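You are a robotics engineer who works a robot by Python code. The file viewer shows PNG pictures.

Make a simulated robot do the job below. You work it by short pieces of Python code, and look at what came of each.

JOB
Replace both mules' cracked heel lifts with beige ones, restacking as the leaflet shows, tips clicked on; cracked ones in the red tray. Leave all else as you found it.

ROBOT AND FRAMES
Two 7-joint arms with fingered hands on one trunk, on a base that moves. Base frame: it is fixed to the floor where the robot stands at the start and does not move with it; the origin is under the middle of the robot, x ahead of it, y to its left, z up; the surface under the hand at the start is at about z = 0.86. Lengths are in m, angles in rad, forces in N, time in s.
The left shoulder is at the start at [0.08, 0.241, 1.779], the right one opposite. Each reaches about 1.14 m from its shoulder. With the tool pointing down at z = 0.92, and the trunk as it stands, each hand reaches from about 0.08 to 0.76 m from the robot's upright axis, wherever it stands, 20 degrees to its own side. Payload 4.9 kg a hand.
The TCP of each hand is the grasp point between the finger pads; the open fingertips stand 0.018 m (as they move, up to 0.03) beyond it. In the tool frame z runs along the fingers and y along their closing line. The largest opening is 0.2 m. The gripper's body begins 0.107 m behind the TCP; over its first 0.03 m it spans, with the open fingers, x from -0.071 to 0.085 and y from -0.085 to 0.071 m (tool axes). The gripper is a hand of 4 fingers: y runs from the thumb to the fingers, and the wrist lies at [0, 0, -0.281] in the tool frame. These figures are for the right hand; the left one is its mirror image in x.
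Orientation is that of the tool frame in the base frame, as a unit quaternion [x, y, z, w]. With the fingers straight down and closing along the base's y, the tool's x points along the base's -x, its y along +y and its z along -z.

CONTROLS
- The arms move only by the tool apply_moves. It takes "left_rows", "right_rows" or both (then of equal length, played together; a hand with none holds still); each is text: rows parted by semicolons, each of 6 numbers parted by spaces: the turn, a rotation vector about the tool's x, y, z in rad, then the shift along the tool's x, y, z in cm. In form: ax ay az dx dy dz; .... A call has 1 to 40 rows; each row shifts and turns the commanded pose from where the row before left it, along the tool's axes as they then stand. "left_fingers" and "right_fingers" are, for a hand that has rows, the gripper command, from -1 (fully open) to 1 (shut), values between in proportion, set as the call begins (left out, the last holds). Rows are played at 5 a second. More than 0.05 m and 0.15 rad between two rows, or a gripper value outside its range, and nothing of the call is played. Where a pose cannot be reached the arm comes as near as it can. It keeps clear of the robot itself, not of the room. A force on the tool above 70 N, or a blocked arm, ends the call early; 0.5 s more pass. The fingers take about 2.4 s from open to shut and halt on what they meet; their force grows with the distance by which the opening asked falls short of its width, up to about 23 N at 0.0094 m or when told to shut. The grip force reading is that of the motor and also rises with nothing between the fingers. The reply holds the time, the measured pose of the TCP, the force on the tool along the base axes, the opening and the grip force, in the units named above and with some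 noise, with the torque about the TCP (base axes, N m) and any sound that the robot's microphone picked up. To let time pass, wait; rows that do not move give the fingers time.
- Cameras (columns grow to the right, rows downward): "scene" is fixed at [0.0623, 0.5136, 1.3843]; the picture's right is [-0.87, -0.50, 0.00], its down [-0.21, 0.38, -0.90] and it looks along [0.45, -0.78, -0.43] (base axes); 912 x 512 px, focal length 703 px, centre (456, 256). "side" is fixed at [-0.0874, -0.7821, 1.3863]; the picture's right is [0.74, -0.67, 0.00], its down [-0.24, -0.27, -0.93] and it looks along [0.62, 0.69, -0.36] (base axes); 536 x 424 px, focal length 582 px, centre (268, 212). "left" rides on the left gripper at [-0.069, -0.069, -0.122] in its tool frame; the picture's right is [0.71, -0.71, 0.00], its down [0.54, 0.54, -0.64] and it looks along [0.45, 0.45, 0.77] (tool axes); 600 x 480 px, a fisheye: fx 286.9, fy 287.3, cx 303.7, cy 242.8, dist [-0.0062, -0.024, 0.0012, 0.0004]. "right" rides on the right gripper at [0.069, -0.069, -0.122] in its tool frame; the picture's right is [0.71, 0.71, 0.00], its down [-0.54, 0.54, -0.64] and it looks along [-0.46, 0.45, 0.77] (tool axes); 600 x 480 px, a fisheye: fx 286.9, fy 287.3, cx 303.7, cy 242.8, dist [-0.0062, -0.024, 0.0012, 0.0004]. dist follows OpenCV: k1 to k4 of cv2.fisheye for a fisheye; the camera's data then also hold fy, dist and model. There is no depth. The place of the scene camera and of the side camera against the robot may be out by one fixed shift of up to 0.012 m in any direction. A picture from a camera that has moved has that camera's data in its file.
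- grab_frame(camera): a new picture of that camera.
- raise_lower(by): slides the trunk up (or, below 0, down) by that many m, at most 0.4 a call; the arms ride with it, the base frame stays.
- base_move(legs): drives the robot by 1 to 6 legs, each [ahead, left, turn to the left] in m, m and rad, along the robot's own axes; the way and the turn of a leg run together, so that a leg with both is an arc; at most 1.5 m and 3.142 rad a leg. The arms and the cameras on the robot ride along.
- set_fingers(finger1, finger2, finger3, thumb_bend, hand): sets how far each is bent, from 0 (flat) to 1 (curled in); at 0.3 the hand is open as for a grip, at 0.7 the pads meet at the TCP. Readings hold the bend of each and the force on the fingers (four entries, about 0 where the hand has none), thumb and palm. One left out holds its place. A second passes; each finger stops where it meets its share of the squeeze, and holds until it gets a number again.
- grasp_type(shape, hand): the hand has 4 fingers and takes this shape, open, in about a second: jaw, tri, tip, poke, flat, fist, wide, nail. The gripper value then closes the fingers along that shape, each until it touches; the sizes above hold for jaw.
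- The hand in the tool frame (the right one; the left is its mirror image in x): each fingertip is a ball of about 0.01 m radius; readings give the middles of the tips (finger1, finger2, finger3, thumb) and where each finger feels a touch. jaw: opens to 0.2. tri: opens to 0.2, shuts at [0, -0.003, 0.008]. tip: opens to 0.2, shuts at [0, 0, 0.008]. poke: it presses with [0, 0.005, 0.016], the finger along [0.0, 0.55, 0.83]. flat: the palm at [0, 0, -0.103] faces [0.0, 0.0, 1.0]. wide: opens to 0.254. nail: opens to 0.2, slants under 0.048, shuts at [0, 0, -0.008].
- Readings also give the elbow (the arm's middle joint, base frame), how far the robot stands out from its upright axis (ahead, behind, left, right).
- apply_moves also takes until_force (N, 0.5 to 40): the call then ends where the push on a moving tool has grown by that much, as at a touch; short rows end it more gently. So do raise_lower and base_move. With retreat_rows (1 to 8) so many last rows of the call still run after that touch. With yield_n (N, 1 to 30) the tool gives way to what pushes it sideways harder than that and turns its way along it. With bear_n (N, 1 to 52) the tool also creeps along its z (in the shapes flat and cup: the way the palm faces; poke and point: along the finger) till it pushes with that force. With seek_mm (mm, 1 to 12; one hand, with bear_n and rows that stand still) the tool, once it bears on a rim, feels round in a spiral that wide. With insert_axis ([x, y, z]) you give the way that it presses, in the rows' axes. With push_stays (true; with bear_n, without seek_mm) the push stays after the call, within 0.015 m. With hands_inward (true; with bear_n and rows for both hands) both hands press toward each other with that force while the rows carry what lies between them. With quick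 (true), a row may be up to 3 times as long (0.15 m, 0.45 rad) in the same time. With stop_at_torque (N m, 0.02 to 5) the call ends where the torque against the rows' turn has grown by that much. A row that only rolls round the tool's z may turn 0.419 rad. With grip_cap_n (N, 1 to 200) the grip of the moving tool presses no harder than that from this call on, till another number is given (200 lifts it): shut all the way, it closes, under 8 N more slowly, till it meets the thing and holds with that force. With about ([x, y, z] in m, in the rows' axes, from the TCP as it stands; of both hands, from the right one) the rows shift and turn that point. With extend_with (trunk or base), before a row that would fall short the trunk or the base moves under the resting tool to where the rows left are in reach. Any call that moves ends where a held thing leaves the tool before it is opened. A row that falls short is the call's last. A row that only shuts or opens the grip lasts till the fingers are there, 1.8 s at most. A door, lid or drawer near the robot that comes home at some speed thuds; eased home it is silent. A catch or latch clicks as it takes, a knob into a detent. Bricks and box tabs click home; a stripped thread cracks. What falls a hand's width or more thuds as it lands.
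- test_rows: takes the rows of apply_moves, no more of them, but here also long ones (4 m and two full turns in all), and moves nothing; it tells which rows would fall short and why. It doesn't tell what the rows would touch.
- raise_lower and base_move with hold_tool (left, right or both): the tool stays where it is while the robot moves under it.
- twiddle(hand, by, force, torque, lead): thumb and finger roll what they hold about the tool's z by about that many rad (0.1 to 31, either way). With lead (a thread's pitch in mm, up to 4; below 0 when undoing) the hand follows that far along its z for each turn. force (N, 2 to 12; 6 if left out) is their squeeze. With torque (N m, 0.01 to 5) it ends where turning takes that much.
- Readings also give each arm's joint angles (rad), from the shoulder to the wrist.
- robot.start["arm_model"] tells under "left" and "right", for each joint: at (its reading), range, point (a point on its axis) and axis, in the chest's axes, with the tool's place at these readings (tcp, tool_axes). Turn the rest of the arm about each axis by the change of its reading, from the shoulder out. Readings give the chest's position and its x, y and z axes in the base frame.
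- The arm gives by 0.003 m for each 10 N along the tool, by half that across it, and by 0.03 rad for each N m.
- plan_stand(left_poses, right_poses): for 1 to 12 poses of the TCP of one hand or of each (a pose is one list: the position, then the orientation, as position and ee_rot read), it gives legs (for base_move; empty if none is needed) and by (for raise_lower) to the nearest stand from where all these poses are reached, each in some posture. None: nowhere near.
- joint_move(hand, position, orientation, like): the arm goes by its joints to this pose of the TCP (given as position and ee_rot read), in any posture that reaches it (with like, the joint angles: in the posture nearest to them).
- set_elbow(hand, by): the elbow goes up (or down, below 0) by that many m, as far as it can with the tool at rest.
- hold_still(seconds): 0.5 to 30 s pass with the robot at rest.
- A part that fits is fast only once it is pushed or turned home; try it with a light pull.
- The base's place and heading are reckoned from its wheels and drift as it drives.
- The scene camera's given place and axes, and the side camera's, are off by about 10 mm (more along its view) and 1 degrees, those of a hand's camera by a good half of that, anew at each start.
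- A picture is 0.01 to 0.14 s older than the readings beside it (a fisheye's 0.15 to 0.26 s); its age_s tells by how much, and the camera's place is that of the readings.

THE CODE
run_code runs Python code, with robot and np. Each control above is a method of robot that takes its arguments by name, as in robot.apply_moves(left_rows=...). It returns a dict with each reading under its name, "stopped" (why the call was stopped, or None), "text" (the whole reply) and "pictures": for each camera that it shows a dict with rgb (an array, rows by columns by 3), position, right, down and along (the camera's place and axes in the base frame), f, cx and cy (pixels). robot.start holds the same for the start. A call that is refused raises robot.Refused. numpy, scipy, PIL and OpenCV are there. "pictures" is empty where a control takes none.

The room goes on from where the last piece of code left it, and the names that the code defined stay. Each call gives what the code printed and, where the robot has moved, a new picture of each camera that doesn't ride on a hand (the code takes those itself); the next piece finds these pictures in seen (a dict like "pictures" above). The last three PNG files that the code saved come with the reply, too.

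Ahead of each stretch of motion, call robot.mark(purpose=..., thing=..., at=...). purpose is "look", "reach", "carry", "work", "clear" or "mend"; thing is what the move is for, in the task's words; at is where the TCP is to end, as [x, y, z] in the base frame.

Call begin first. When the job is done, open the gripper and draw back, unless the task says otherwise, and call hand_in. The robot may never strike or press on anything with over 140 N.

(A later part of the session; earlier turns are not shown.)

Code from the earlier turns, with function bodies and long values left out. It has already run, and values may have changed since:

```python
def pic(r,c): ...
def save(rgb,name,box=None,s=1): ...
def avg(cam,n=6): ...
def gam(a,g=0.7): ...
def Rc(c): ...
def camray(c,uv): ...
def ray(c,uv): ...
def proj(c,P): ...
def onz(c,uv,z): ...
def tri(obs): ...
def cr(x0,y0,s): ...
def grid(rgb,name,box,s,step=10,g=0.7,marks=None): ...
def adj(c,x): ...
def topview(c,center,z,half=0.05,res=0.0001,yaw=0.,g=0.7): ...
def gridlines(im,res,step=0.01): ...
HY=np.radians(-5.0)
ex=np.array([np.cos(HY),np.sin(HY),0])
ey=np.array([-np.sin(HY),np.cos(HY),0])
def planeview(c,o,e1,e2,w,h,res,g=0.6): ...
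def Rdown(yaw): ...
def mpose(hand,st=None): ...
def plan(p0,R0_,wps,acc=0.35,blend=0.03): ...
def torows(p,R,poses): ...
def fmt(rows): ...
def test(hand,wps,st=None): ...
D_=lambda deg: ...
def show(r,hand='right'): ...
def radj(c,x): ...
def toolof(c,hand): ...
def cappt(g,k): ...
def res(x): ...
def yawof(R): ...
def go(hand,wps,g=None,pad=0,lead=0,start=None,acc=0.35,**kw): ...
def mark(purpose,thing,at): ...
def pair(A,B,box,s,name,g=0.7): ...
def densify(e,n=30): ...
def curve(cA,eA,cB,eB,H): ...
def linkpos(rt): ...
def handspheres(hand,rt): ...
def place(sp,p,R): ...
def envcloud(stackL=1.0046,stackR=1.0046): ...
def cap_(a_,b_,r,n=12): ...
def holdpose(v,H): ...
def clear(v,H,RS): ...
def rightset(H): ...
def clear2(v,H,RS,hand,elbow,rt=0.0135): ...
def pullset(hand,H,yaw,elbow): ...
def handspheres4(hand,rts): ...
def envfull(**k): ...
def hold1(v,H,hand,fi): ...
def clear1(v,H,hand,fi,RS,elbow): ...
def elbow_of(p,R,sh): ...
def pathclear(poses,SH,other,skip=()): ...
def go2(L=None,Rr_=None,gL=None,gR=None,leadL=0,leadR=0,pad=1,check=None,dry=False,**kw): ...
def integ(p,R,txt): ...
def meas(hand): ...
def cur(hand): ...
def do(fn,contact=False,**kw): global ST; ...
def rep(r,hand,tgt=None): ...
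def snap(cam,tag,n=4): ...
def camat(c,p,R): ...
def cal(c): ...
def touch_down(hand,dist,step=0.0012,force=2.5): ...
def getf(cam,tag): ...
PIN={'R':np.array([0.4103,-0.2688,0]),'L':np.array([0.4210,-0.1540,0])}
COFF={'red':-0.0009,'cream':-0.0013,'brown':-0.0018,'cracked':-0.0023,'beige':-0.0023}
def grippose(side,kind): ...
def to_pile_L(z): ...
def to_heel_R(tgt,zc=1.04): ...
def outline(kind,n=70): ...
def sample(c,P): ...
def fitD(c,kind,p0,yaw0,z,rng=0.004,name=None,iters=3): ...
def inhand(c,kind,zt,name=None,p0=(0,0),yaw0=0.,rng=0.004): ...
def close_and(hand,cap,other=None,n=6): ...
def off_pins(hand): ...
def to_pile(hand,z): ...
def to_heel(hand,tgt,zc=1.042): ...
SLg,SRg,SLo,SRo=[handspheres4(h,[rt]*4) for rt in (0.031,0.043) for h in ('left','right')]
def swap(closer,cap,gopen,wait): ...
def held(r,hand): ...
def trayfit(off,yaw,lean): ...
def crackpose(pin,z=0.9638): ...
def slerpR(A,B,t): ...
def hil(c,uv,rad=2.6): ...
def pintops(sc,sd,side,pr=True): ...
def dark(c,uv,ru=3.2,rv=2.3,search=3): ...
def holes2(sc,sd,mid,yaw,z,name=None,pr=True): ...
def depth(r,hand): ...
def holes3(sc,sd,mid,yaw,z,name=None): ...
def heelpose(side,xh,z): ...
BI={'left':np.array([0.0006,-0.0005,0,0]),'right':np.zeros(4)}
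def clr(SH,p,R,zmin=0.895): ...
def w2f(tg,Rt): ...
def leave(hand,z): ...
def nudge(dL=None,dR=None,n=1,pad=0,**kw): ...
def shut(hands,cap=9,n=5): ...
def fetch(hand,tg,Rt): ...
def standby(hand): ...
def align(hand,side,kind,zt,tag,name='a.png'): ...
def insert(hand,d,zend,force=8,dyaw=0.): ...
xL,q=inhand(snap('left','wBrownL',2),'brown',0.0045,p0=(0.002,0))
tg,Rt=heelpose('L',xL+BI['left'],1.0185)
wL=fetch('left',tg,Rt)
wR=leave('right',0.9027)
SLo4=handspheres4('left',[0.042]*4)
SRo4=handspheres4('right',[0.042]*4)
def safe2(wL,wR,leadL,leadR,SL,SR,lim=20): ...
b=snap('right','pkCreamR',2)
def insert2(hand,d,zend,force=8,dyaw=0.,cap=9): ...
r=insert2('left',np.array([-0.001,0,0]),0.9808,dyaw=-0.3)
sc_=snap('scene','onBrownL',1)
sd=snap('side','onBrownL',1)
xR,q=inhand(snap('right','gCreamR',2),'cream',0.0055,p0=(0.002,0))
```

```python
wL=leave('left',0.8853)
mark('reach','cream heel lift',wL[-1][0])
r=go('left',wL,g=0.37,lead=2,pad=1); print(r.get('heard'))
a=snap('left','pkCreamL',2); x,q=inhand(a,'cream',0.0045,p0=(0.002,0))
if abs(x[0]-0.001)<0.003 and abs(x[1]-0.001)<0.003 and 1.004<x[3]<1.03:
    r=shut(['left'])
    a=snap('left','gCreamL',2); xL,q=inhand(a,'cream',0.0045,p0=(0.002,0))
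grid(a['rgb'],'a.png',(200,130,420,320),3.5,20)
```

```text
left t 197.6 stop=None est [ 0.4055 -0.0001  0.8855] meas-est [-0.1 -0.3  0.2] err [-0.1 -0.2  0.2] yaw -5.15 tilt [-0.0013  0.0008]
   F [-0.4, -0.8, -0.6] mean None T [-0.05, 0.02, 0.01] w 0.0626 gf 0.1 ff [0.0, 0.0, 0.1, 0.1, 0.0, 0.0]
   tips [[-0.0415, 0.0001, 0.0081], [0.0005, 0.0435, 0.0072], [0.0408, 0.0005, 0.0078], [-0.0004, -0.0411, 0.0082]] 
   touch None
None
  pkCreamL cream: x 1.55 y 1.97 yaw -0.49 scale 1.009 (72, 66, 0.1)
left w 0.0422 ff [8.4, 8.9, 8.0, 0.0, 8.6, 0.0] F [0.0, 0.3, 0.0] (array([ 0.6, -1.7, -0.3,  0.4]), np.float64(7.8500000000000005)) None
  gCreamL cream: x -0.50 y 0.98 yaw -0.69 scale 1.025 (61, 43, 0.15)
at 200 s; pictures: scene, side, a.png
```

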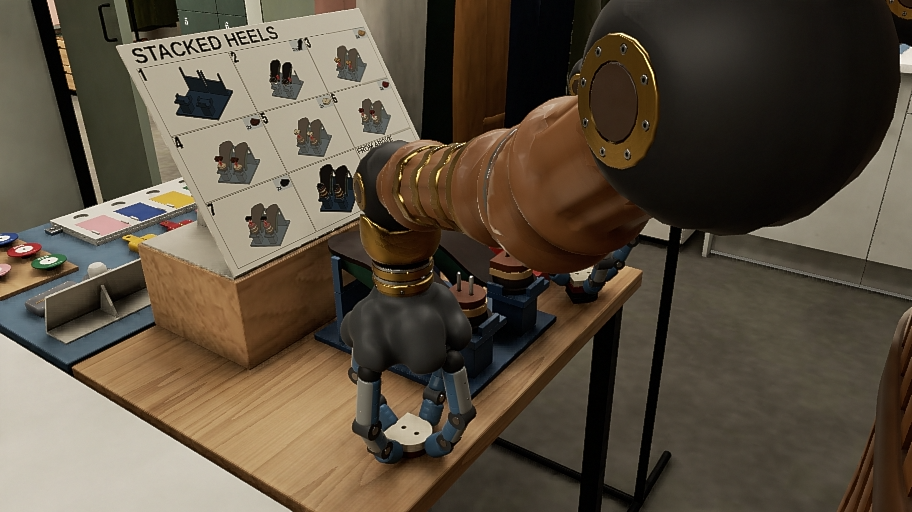

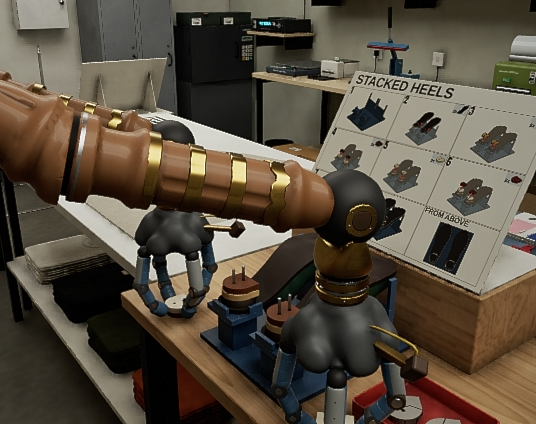

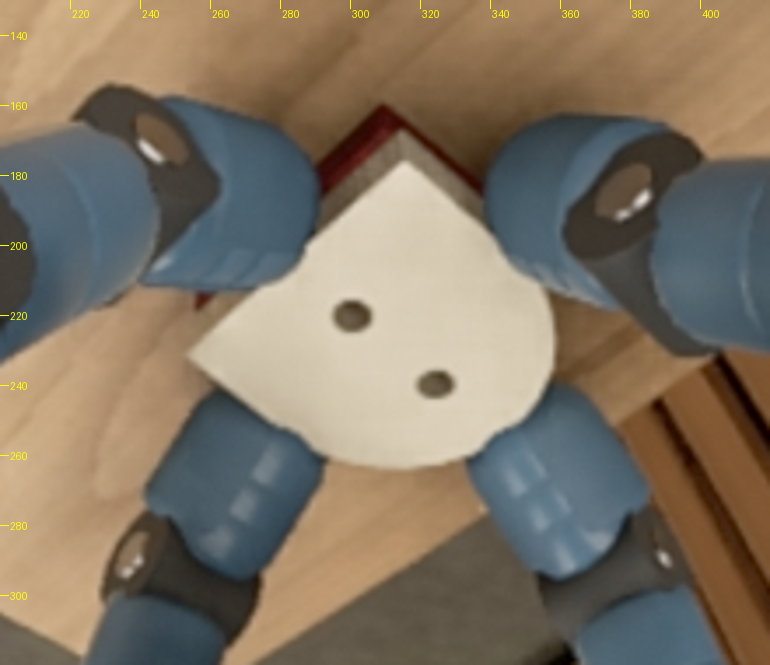

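```python
BI2={'left':np.array([-0.00015,0.00065]),'right':np.array([0.0012,-0.0002])}
def corr(hand,x):
    k=(x[3]-1)/0.008; y=x.copy(); y[:2]+=k*np.array([0.00055 if hand=='left' else -0.00055,-0.0005])+BI2[hand]; return y
def align(hand,side,kind,zt,tag,name='a.png'):
    a=snap(hand,tag,2); sc_=snap('scene',tag,3); sd=snap('side',tag,3); pe,Re=cur(hand)
    x,q=inhand(a,kind,zt,p0=(0.002,0)); x=corr(hand,x); yw=yawof(Re)+x[2]; m0=pe+x[0]*ex+x[1]*ey
    mid=holes3(sc_,sd,m0,yw,pe[2]-zt-0.0025+(x[3]-1)/8,name)
    d=(PIN[side]-mid)*[1,1,0]
    print('top z %.4f (%.1f under TCP)'%(mid[2],1000*(pe[2]-mid[2])),'PIN-mid',np.round(1000*d[:2],2),'by hand cam',np.round(1000*(PIN[side]-m0)[:2],2),'yaw %.1f'%np.degrees(yw))
    return d,mid
tg,Rt=heelpose('R',corr('right',xR),1.0165)
mark('carry','cream heel lift',tg)
r=go2(standby('left'),fetch('right',tg,Rt),pad=1,check=(SLg,SRg)); print(depth(r,'left'),depth(r,'right'))
d,mid=align('right','R','cream',0.0055,'insCreamR')
```

```text
rows 13 hand-hand [262, 261, 257, 248, 227, 197, 161, 126, 99, 87, 81, 79, 79]
env [(12, 27), (25, 36), (34, 51), (40, 62), (45, 67), (54, 57), (61, 37), (64, 24), (64, 24), (64, 18), (64, 7), (64, 1), (64, 1)]
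left t 202.7 stop=None est [ 0.4076 -0.0199  1.0352] meas-est [-0.4  0.1  0.3] err [-0.4  0.1  0.2] yaw -5.19 tilt [-0.0022  0.0005]
   F [-0.6, 0.1, 0.1] mean None T [0.02, 0.07, -0.03] w 0.0428 gf 8.8 ff [8.7, 9.1, 7.5, 0.0, 8.8, 0.1]
   tips [[-0.0301, 0.0001, 0.0074], [-0.0007, 0.0299, 0.0086], [0.0313, 0.0, 0.008], [0.0004, -0.031, 0.0079]] 
   touch [[-0.0232, 0.0003, 0.0077], [-0.0007, 0.0241, 0.0078], [0.0243, 0.0003, 0.0081], [-0.0015, -0.024, 0.008]]
right t 202.7 stop=None est [ 0.4094 -0.2662  1.0165] meas-est [0.2 0.2 0. ] err [0.2 0.2 0. ] yaw -6.05 tilt [0.0005 0.0004]
   F [0.4, 1.1, -0.5] mean None T [0.01, 0.0, -0.03] w 0.0421 gf 9.3 ff [6.1, 11.2, 8.2, 0.0, 10.8, 0.0]
   tips [[0.0296, 0.0001, 0.0086], [-0.0004, 0.0302, 0.0084], [-0.0302, 0.0, 0.0078], [0.0, -0.0315, 0.0073]] 
   touch [[0.0228, -0.0009, 0.0082], [-0.0013, 0.0225, 0.0074], [-0.0239, 0.0, 0.0085], [-0.0009, -0.0244, 0.0082]]
(array([ 0.3, -0.8,  0.1,  0.1]), np.float64(7.9)) (array([-0.4, -1. ,  0.7,  0.9]), np.float64(8.075000000000001))
  insCreamR cream: x 2.70 y 0.47 yaw -0.08 scale 1.026 (57, 33, 0.2)
  rear [ 0.4027 -0.2667  1.012 ] [0.0, 0.0] front(scene) [ 0.4203 -0.2683  1.012 ] front(both) [ 0.4206 -0.2687  1.0119] [0.1, 0.1] q [0.79 0.71 0.74 0.71]
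top z 1.0120 (4.5 under TCP) PIN-mid [-0.26 -0.13] by hand cam [-0.04 -0.03] yaw -6.1
at 203 s; pictures: scene, side, a.png
```

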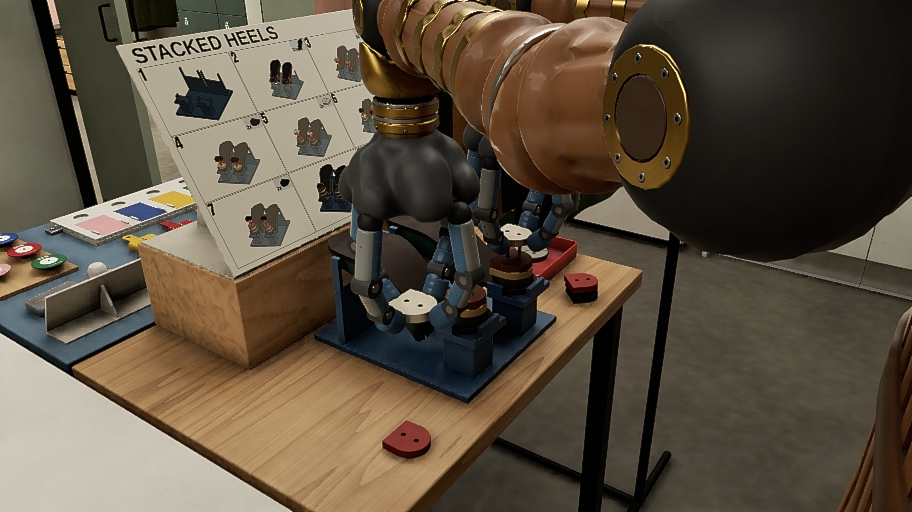

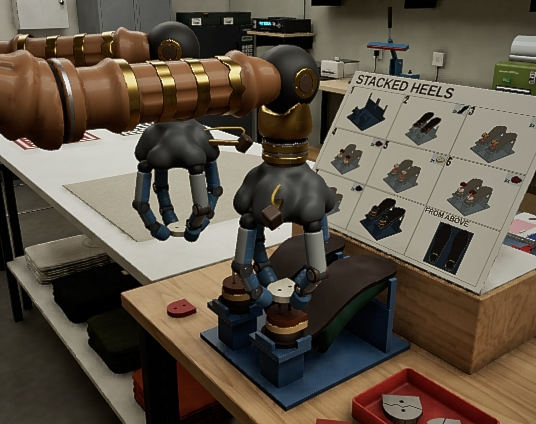

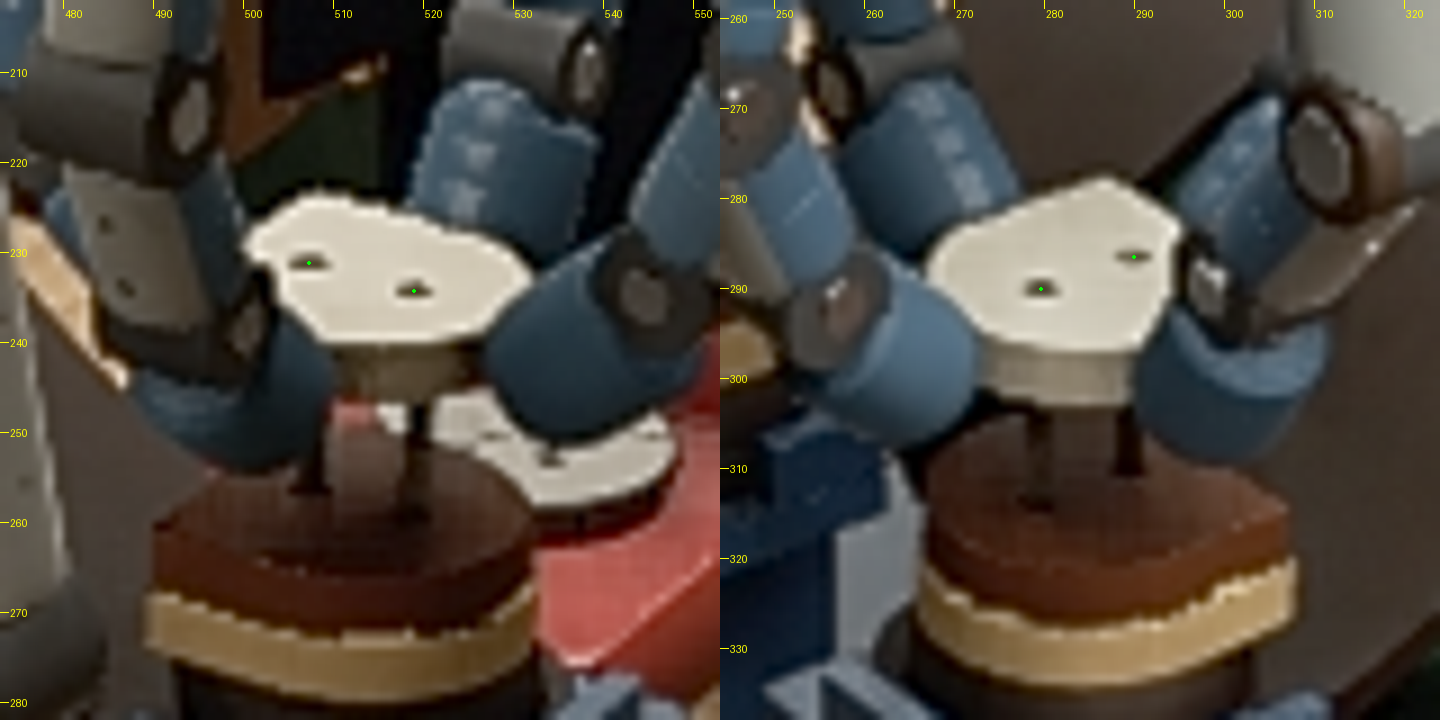

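```python
mark('carry','cream heel lift',[0.409,-0.266,0.991])
r=insert('right',np.array([-0.0002,-0.0001,0]),0.991)
if not r['stopped']:
    xL,q=inhand(snap('left','wCreamL',2),'cream',0.0045,p0=(0.002,0))
    tg,Rt=heelpose('L',corr('left',xL),1.017)
    wL=fetch('left',tg,Rt); wR=leave('right',0.8930)
    safe2(wL,wR,7,2,SLg,SRo4)
    mark('carry','cream heel lift',tg)
    r=go2(wL,wR,gR=0.39,leadL=7,leadR=2,pad=1,check=(SLg,SRo4)); print(depth(r,'left'),r.get('heard'))
    d,mid=align('left','L','cream',0.0045,'insCreamL')
    b=snap('right','pkRedR',2); inhand(b,'red',0.0055,p0=(0.002,0)); grid(b['rgb'],'b.png',(200,130,420,320),3.5,20)
```

```text
right t 204.5 stop=None est [ 0.409  -0.2667  0.9912] meas-est [-0.4 -0.7  0.4] err [-0.2 -0.4  0.2] yaw -5.98 tilt [0.0004 0.0003]
   F [-1.3, -1.4, 0.8] mean None T [0.0, -0.02, -0.03] w 0.0417 gf 9.3 ff [6.4, 10.7, 8.3, 0.1, 11.8, 0.0]
   tips [[0.0296, 0.0001, 0.0086], [-0.0004, 0.0302, 0.0084], [-0.0302, 0.0, 0.0078], [0.0, -0.0315, 0.0073]] 
   touch [[0.0233, -0.0013, 0.0091], [-0.0015, 0.0232, 0.0086], [-0.0245, -0.0002, 0.0082], [-0.0015, -0.024, 0.0078]]
(array([0.5, 0.2, 0.4, 0.5]), np.float64(8.424999999999999)) None
  wCreamL cream: x -0.57 y 1.11 yaw -0.72 scale 1.029 (59, 43, 0.15)
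rows 17 hand-hand [81, 81, 79, 74, 77, 101, 133, 161, 176, 174, 159, 137, 130, 124, 122, 124, 124]
env [(64, 4), (64, 4), (64, 4), (64, 8), (64, 20), (64, 18), (64, 18), (59, 36), (48, 56), (30, 61), (23, 58), (23, 43), (17, 28), (6, 22), (1, 17), (1, 13), (1, 13)]
left t 209.0 stop=None est [ 0.4206 -0.1528  1.0172] meas-est [0.4 0.2 0.2] err [0.3 0.1 0.2] yaw -5.03 tilt [0.0004 0.0001]
   F [0.7, -0.5, 0.2] mean None T [0.0, 0.03, 0.01] w 0.0424 gf 9.1 ff [9.2, 8.4, 7.7, 0.0, 7.8, 0.0]
   tips [[-0.0301, 0.0001, 0.0074], [-0.0001, 0.0313, 0.0087], [0.0313, 0.0, 0.008], [0.0004, -0.031, 0.0079]] 
   touch [[-0.023, -0.0001, 0.0077], [-0.0013, 0.0235, 0.0084], [0.0233, 0.0002, 0.007], [-0.0006, -0.0234, 0.0084]]
right t 209.0 stop=None est [ 0.3584 -0.4134  0.8928] meas-est [ 0.1 -0.1 -0.2] err [ 0.1 -0.1 -0.2] yaw 39.84 tilt [-0.0011 -0.0008]
   F [0.1, -0.6, -0.3] mean None T [0.04, -0.02, -0.04] w 0.0601 gf 0.1 ff [0.0, 0.0, 0.0, 0.0, 0.0, 0.0]
   tips [[0.0395, -0.0001, 0.0088], [0.0003, 0.0402, 0.0079], [-0.0407, -0.0001, 0.0077], [-0.0004, -0.04, 0.008]] 
   touch None
(array([ 0.3, -0.3, -1. ,  0.5]), np.float64(7.875)) None
  insCreamL cream: x -0.51 y 1.13 yaw -0.96 scale 1.027 (59, 45, 0.11)
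  rear [ 0.4138 -0.1524  1.0132] [0.3, 0.3] front(scene) [ 0.4312 -0.1535  1.0132] front(both) [ 0.435  -0.1576  1.0127] [2.4, 2.4] q [0.86 0.66 0.8  1.  ]
top z 1.0132 (4.0 under TCP) PIN-mid [-1.13  0.29] by hand cam [-0.24 -0.31] yaw -6.0
  pkRedR red: x 2.91 y 2.11 yaw 0.15 scale 1.015 (72, 57, 0.11)
at 209 s; pictures: scene, side, a.png, b.png
```

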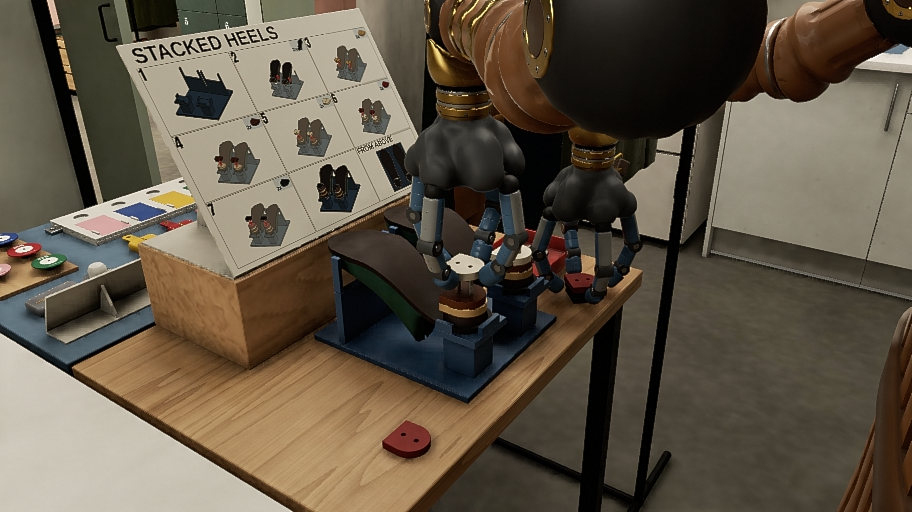

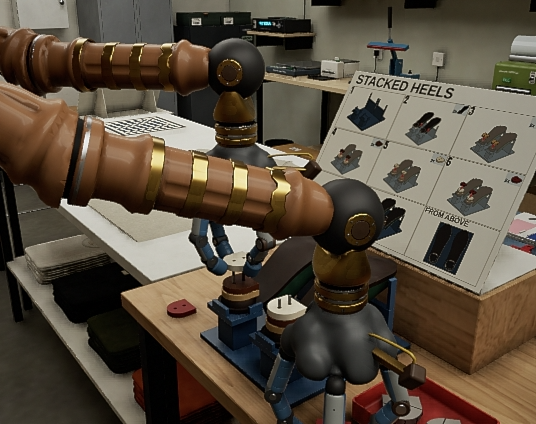

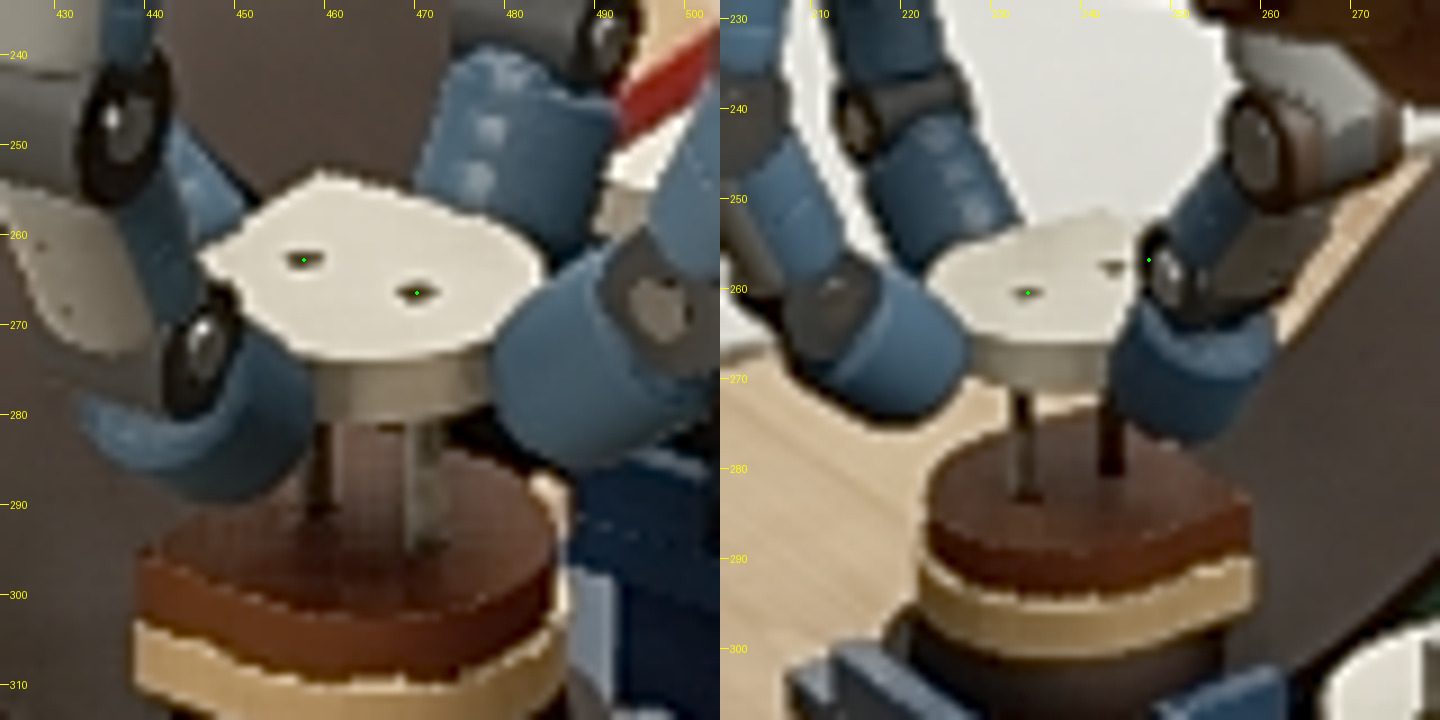

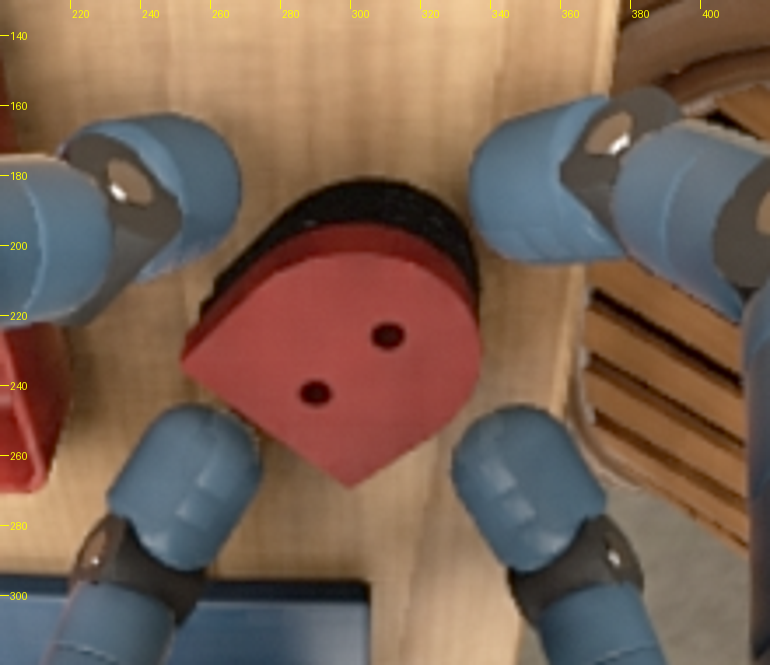

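```python
mark('carry','cream heel lift',[0.4196,-0.1527,0.991])
r=insert2('left',np.array([-0.001,0.0001,0]),0.991)
b=snap('right','gRedR',2); xR,q=inhand(b,'red',0.0055,p0=(0.002,0)); grid(b['rgb'],'b.png',(200,130,420,320),3.5,20)
sc_=snap('scene','onCreamL',2); grid(sc_['rgb'],'a.png',(405,236,535,346),6,20)
S=cal(sc_); x,q=fitD(S,'red',(0.4065,0.001),HY,0.8707,name='c.png'); print('L red',x,np.degrees(x[2]),q)
x,q=fitD(cal(getf('left','wCreamL')),'red',(0.4065,0.001),HY,0.8717); print('L red hand',x,np.degrees(x[2]),q)
P_,N_=outline('red'); print(P_.min(0),P_.max(0)); P_,N_=outline('tip'); print(P_.min(0),P_.max(0))
```

```text
left t 210.9 stop=None est [ 0.4198 -0.1526  0.991 ] meas-est [ 0.4  0.1 -0.1] err [ 0.2  0.  -0. ] yaw -4.95 tilt [0.0007 0.0002]
   F [-0.4, 0.4, 0.0] mean None T [0.02, 0.0, 0.01] w 0.0424 gf 8.8 ff [9.4, 8.8, 7.8, 0.1, 7.7, 0.1]
   tips [[-0.0301, 0.0001, 0.0074], [-0.0001, 0.0313, 0.0087], [0.0313, 0.0, 0.008], [0.0004, -0.031, 0.0079]] 
   touch [[-0.023, 0.0007, 0.008], [-0.0006, 0.0236, 0.008], [0.0246, 0.0004, 0.0075], [-0.0007, -0.0243, 0.0081]]
(array([ 0.6, -0.7, -0.5,  0.2]), np.float64(7.9)) None
right w 0.0399 ff [7.7, 8.4, 8.2, 0.0, 8.1, 0.0] F [0.7, 0.2, -0.9] (array([0.7, 0.3, 0.6, 0.6]), np.float64(8.2))
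  gRedR red: x 2.48 y 1.35 yaw -0.52 scale 1.017 (65, 39, 0.18)
L red [ 0.4068  0.0005 -0.089   0.9879] -5.097122358175938 (72, 49, 0.2)
L red hand [ 0.4076 -0.0009 -0.0806  0.9871] -4.61532086617038 (72, 50, 0.18)
[-0.0233 -0.0227] [0.0222 0.0227]
[-0.022  -0.0213] [0.0215 0.0213]
at 211 s; pictures: scene, side, b.png, a.png, c.png
```

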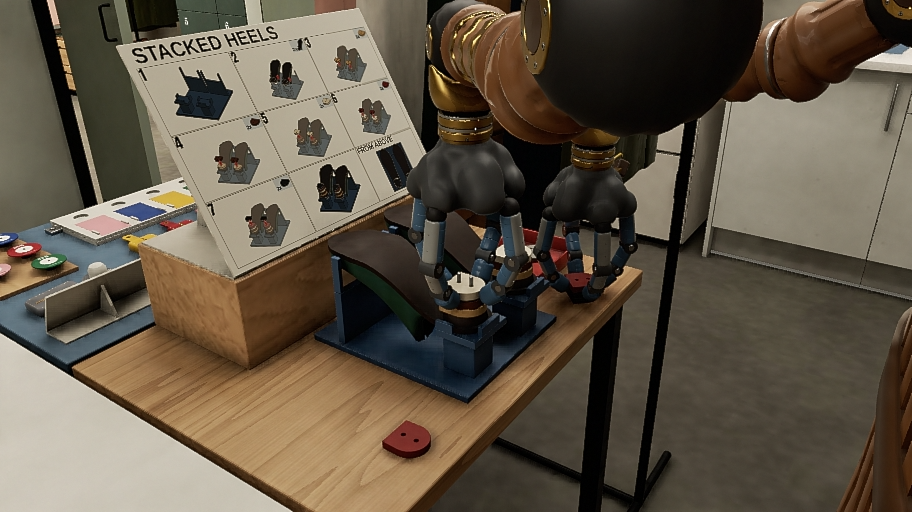

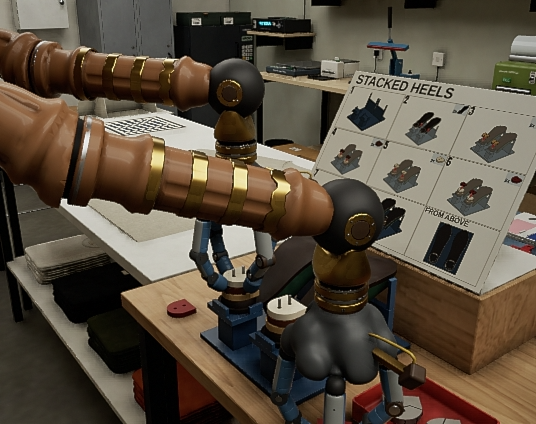

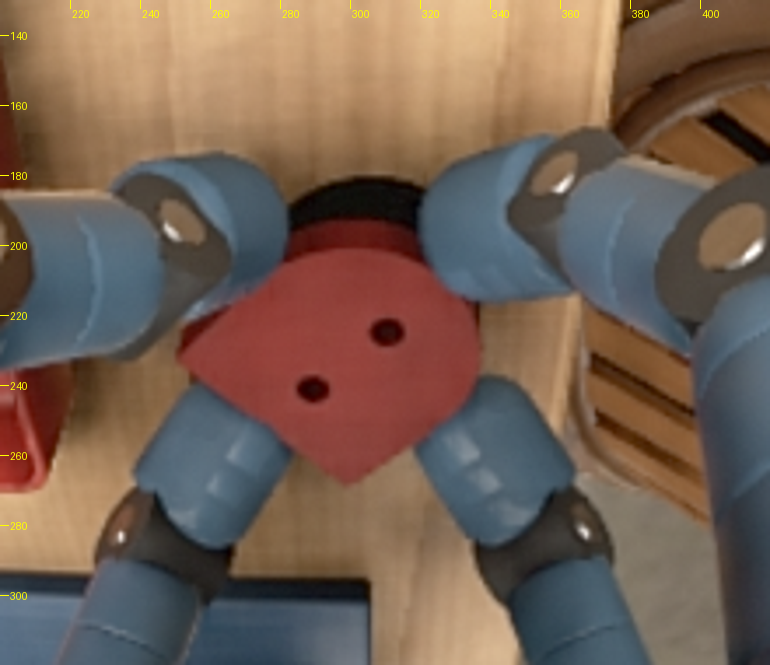

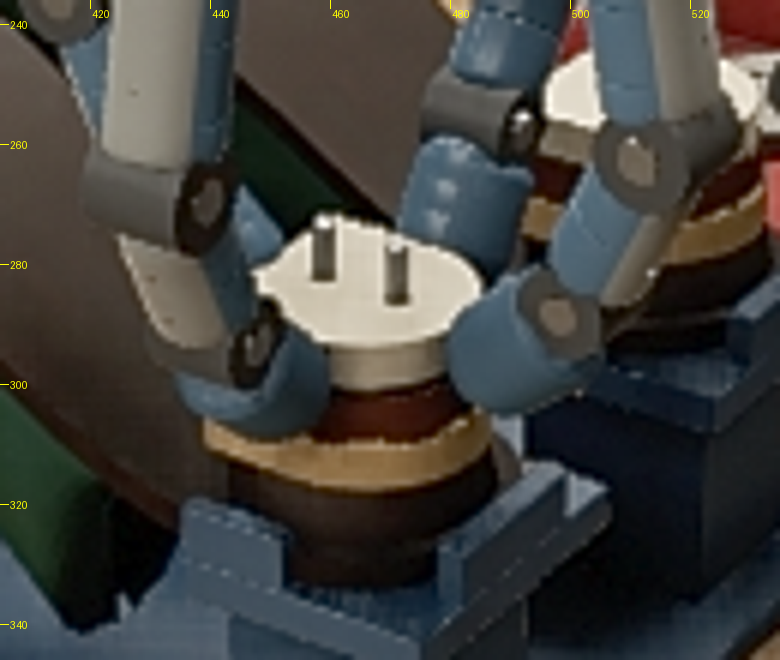

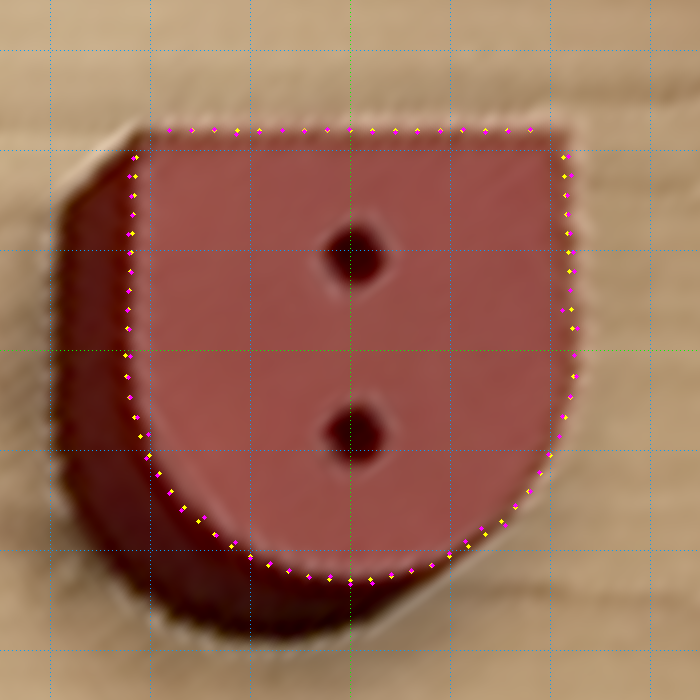

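```python
p,_=cur('left')
wL=[(np.array([p[0],p[1],1.036]),None,0.11,0.014),(np.array([0.407,-0.006,1.025]),D_(-4.9),0.2)]
tg,Rt=heelpose('R',corr('right',xR),1.017)
wR=fetch('right',tg,Rt)
safe2(wL,wR,2,1,SLo4,SRg)
mark('carry','red heel lift',tg)
r=go2(wL,wR,gL=0.42,leadL=2,leadR=1,pad=1,check=(SLo4,SRg)); print(depth(r,'right'),r.get('heard'))
d,mid=align('right','R','red',0.0055,'insRedR')
```

```text
rows 15 hand-hand [115, 115, 114, 113, 113, 128, 134, 140, 136, 122, 106, 96, 90, 88, 88]
env [(4, 12), (4, 19), (3, 28), (6, 40), (18, 57), (18, 66), (15, 65), (28, 51), (46, 32), (58, 24), (63, 24), (63, 17), (63, 7), (63, 2), (63, 2)]
left t 214.8 stop=None est [ 0.4072 -0.006   1.0248] meas-est [ 0.3  0.  -0.2] err [ 0.2  0.  -0.2] yaw -4.90 tilt [ 0.0007 -0.0009]
   F [-0.4, 0.0, -0.3] mean None T [0.04, 0.01, 0.02] w 0.0587 gf 0.1 ff [0.1, 0.0, 0.1, 0.0, 0.0, 0.0]
   tips [[-0.0396, 0.0003, 0.0082], [0.0005, 0.0396, 0.0079], [0.0371, -0.0001, 0.0075], [0.0003, -0.0382, 0.0077]] 
   touch None
right t 214.8 stop=None est [ 0.4088 -0.2671  1.017 ] meas-est [-0.1  0.4 -0. ] err [-0.1  0.5 -0. ] yaw -5.69 tilt [0.0002 0.0005]
   F [1.2, 0.3, 0.5] mean None T [0.02, -0.01, 0.01] w 0.0399 gf 9.2 ff [7.5, 8.9, 9.1, 0.1, 7.9, 0.0]
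   tips [[0.0291, -0.0004, 0.0075], [0.0, 0.0288, 0.0074], [-0.0298, -0.0005, 0.0077], [-0.0005, -0.0297, 0.0073]] 
   touch [[0.0215, 0.0002, 0.0077], [-0.0007, 0.022, 0.0079], [-0.0235, -0.0002, 0.0079], [-0.0014, -0.0219, 0.0077]]
(array([0.2, 0.5, 0.2, 0.4]), np.float64(7.8)) None
  insRedR red: x 2.59 y 1.44 yaw -1.18 scale 1.022 (58, 42, 0.18)
  rear [ 0.4011 -0.2665  1.0132] [0.1, 0.1] front(scene) [ 0.4189 -0.2684  1.0132] front(both) [ 0.4189 -0.2684  1.0133] [0.1, 0.1] q [0.74 0.74 0.72 0.67]
top z 1.0132 (3.8 under TCP) PIN-mid [ 1.37 -0.2 ] by hand cam [ 0.34 -0.34] yaw -6.9
at 215 s; pictures: scene, side, a.png
```

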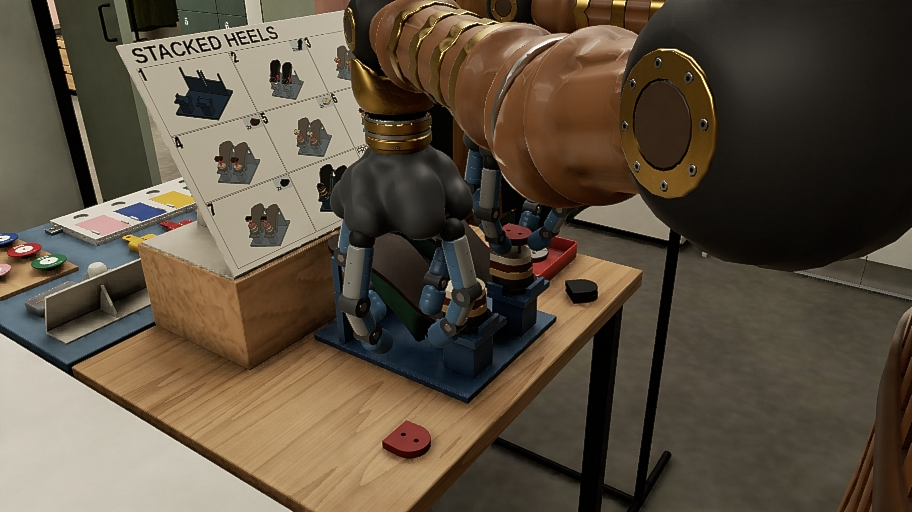

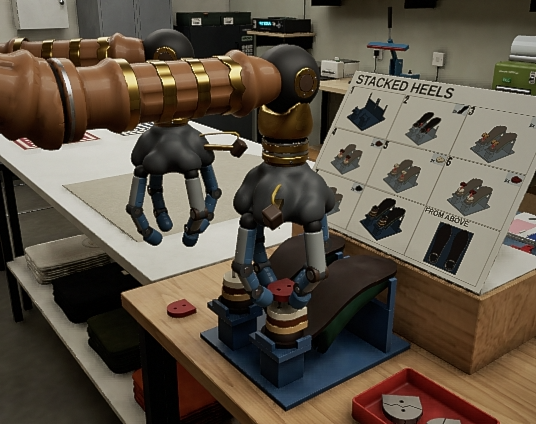

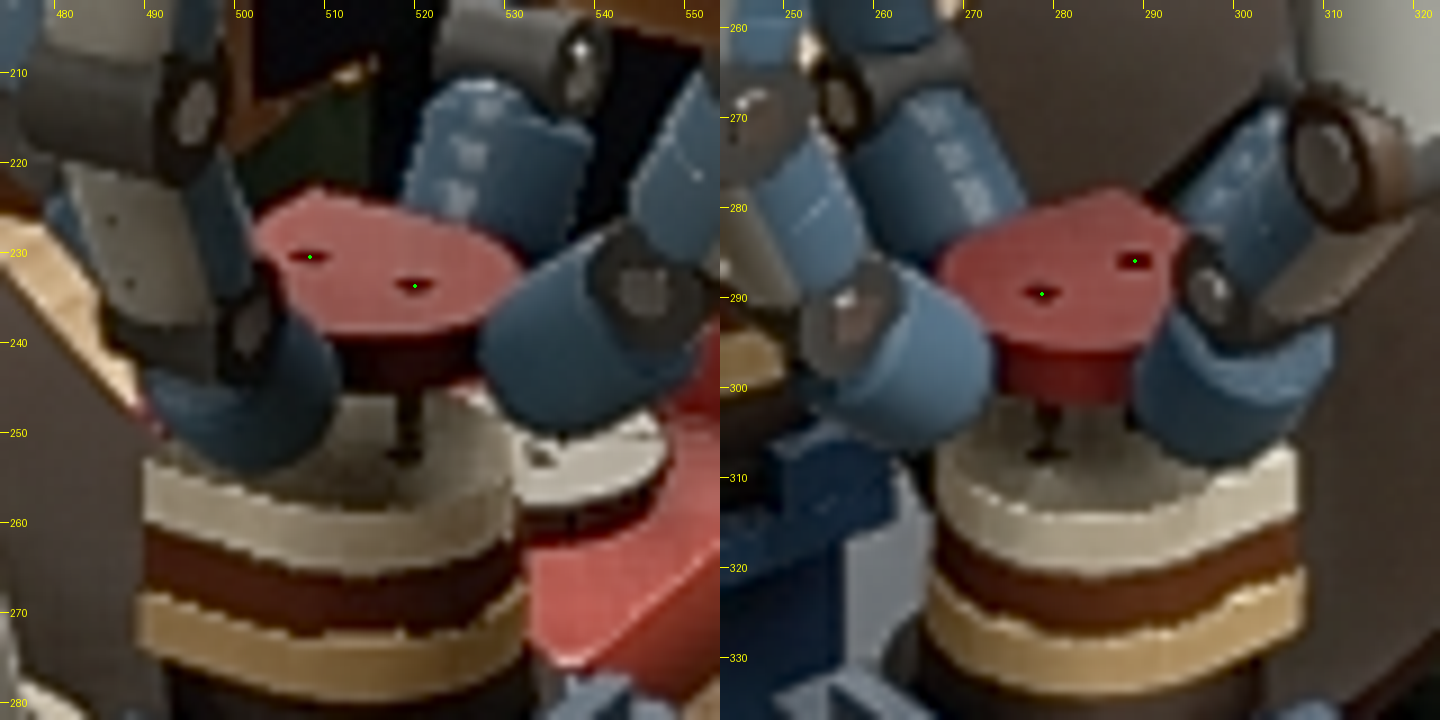

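```python
mark('carry','red heel lift',[0.41,-0.267,1.0005])
r=insert('right',np.array([0.0012,-0.0002,0]),1.0007,dyaw=0.5)
if not r['stopped']:
    c=snap('left','overRedL2',3); x,q=fitD(cal(c),'red',(0.4068,0.0),HY,0.8717); print(x,np.degrees(x[2]),q)
    hR=np.radians(-4.9); gR_=np.array([0.4068,0.0,0])+COFF['red']*np.array([np.cos(hR),np.sin(hR),0])
    wL=[(gR_+[0,0,0.90],Rdown(hR),0.2,0.006),(gR_+[0,0,0.885],None,0.05,0.002),(gR_+[0,0,0.8785],None,0.02)]
    wR=leave('right',0.8843)
    mark('reach','red heel lift and heel tip',wL[-1][0])
    r=go2(wL,wR,gR=0.41,leadL=6,leadR=2,pad=2,check=(SLo4,SRo4),contact=True); print(r.get('heard'))
    a=snap('left','pkRedL',2); inhand(a,'red',0.008,p0=(0.001,0))
    b=snap('right','pkTipL',3); inhand(b,'tip',0.006,p0=(0.001,0),name='b.png')
    pair(a,b,(200,130,420,320),3.5,'a.png',g=0.5)
```

```text
right t 216.2 stop=None est [ 0.4093 -0.2675  1.0008] meas-est [-1.3 -0.3  0.2] err [-0.7 -0.2  0.1] yaw -5.32 tilt [0.0009 0.0004]
   F [0.1, 0.8, -0.2] mean None T [-0.01, 0.0, 0.02] w 0.0399 gf 8.5 ff [7.6, 8.8, 9.2, 0.0, 8.2, 0.0]
   tips [[0.0291, -0.0004, 0.0075], [0.0, 0.0288, 0.0074], [-0.0298, -0.0005, 0.0077], [-0.0005, -0.0297, 0.0073]] 
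   touch [[0.0217, 0.0001, 0.0077], [-0.0003, 0.022, 0.0076], [-0.0225, 0.0, 0.0073], [-0.0013, -0.0219, 0.0078]]
(array([ 0.2,  0.2, -0.4,  0.5]), np.float64(7.6000000000000005)) None
[ 0.4061 -0.0006 -0.079   0.9868] -4.523878643487534 (72, 60, 0.12)
rows 18 hand-hand [85, 85, 83, 82, 94, 123, 156, 192, 226, 244, 249, 254, 257, 258, 259, 260, 260, 260]
env [(63, 4), (63, 4), (63, 5), (63, 15), (63, 19), (63, 18), (60, 23), (54, 45), (42, 58), (34, 61), (26, 54), (15, 34), (6, 23), (2, 17), (-1, 10), (-1, 4), (-1, 4), (-1, 4)]
left t 221.2 stop=None est [0.4059 0.0001 0.8785] meas-est [ 0.6 -0.4  1. ] err [ 0.  0. -0.] yaw -4.90 tilt [0. 0.]
   F [-0.4, -0.6, 3.3] mean [-0.89, 0.29, 3.49] T [0.08, 0.07, 0.01] w 0.0588 gf 0.0 ff [0.1, 1.1, 1.8, 0.0, 0.0, 0.0]
   tips [[-0.0396, 0.0003, 0.0082], [0.0005, 0.0396, 0.0079], [0.0389, -0.0001, 0.0082], [0.0003, -0.0382, 0.0077]] 
   touch [None, [0.0001, 0.037, 0.0188], [0.0371, -0.0017, 0.0188], None]
right t 221.2 stop=None est [ 0.3583 -0.4133  0.8843] meas-est [ 0.5 -0.2  0.2] err [-0.  0. -0.] yaw 40.00 tilt [-0.  0.]
   F [-0.3, -0.1, -0.2] mean [0.32, 0.07, 0.09] T [-0.02, -0.01, 0.01] w 0.0575 gf 0.0 ff [0.0, 0.0, 0.0, 0.0, 0.0, 0.1]
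   tips [[0.039, -0.001, 0.0084], [-0.0004, 0.0397, 0.0093], [-0.0393, -0.0003, 0.0078], [-0.0005, -0.0394, 0.0082]] 
   touch None
None
  pkRedL red: x 0.56 y 0.27 yaw -0.02 scale 1.003 (72, 60, 0.1)
  pkTipL tip: x 0.96 y 1.64 yaw -1.44 scale 1.021 (70, 53, 0.11)
at 221 s; pictures: scene, side, b.png, a.png
```

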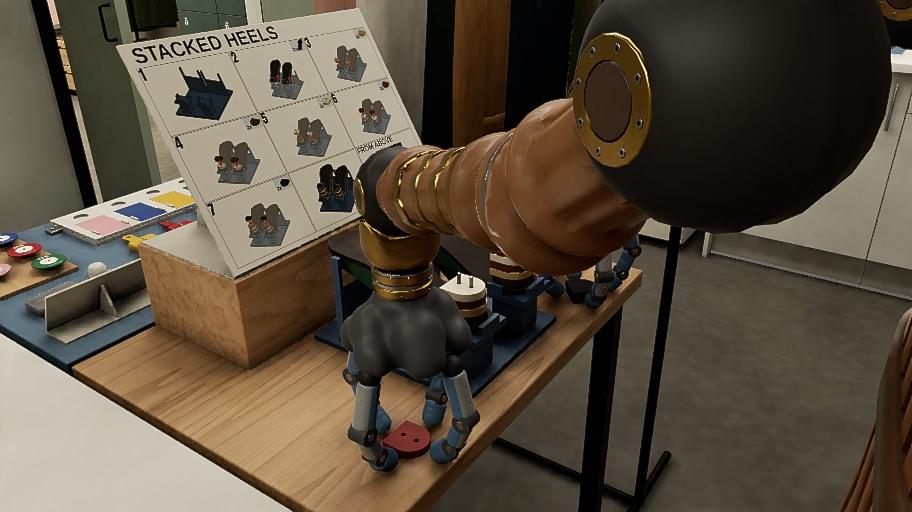

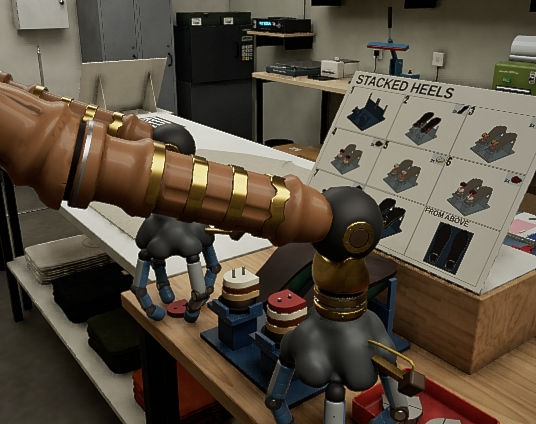

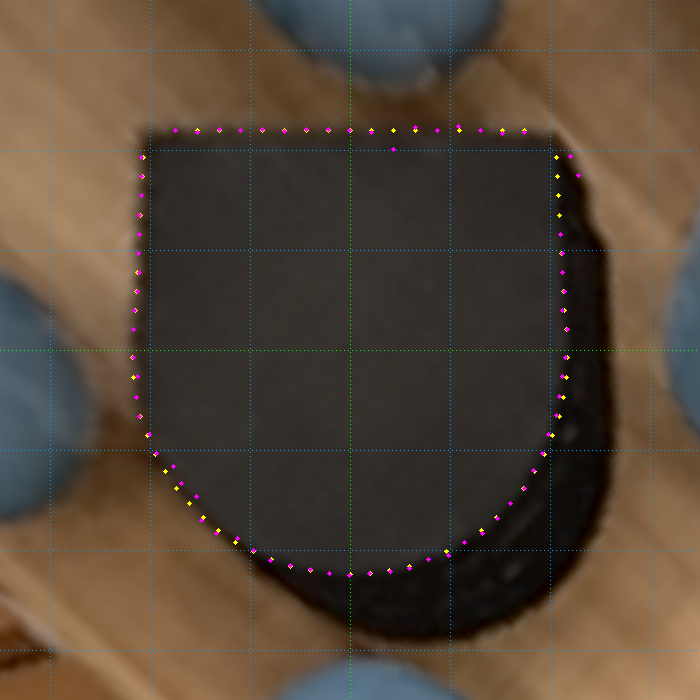

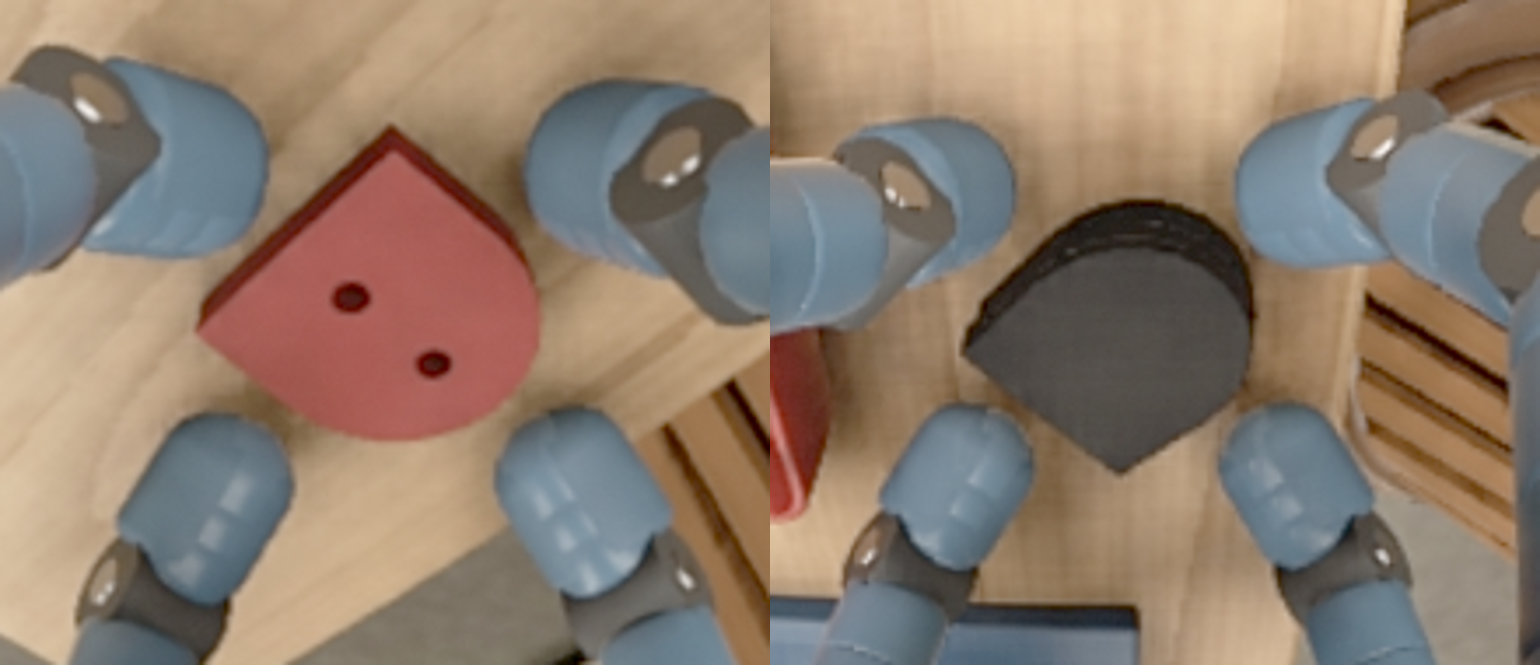

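```python
for tag in ('gripTipR2','upTipR','gripTipL','upTipL','parkTipL'): inhand(getf('right',tag),'tip',0.006,p0=(0.001,0))
r=shut(['left','right'],n=6)
a=snap('left','gRedL',2); xL,q=inhand(a,'red',0.008,p0=(0.001,0))
b=snap('right','gTipL',3); xR,q=inhand(b,'tip',0.006,p0=(0.001,0))
pair(a,b,(200,130,420,320),3.5,'a.png',g=0.5)
print(r['left_touch'],r['right_touch'])
```

```text
gripTipR2 tip: x 0.29 y 0.01 yaw 0.51 scale 1.011 (41, 23, 0.24)
  upTipR tip: x 0.09 y -0.47 yaw 0.72 scale 1.003 (46, 21, 0.33)
  gripTipL tip: x 0.35 y 0.74 yaw -0.39 scale 1.006 (45, 33, 0.19)
  upTipL tip: x 0.51 y 1.02 yaw -1.24 scale 0.998 (46, 30, 0.16)
  parkTipL tip: x 0.83 y 1.12 yaw -1.15 scale 1.009 (52, 31, 0.27)
left w 0.0433 ff [7.6, 7.8, 7.0, 0.1, 8.2, 0.1] F [1.1, -0.7, 1.8] (array([2.2, 2.5, 1.9, 3.1]), np.float64(9.525)) None
right w 0.0376 ff [8.0, 9.2, 8.4, 0.0, 9.1, 0.1] F [-0.3, 1.1, -0.4] (array([ 0.4,  0.4, -0.7,  0.5]), np.float64(8.600000000000001)) None
  gRedL red: x 0.15 y 0.26 yaw -0.02 scale 1.008 (48, 30, 0.22)
  gTipL tip: x 1.46 y 1.84 yaw -1.89 scale 1.021 (53, 34, 0.2)
[[-0.0229, -0.0002, 0.0097], [-0.0015, 0.022, 0.0093], [0.022, 0.0009, 0.0092], [-0.0007, -0.0232, 0.0099]] [[0.0222, -0.0002, 0.0084], [0.0008, 0.0218, 0.0094], [-0.0224, 0.0004, 0.0079], [0.0, -0.0207, 0.0087]]
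at 224 s; pictures: scene, side, a.png
```

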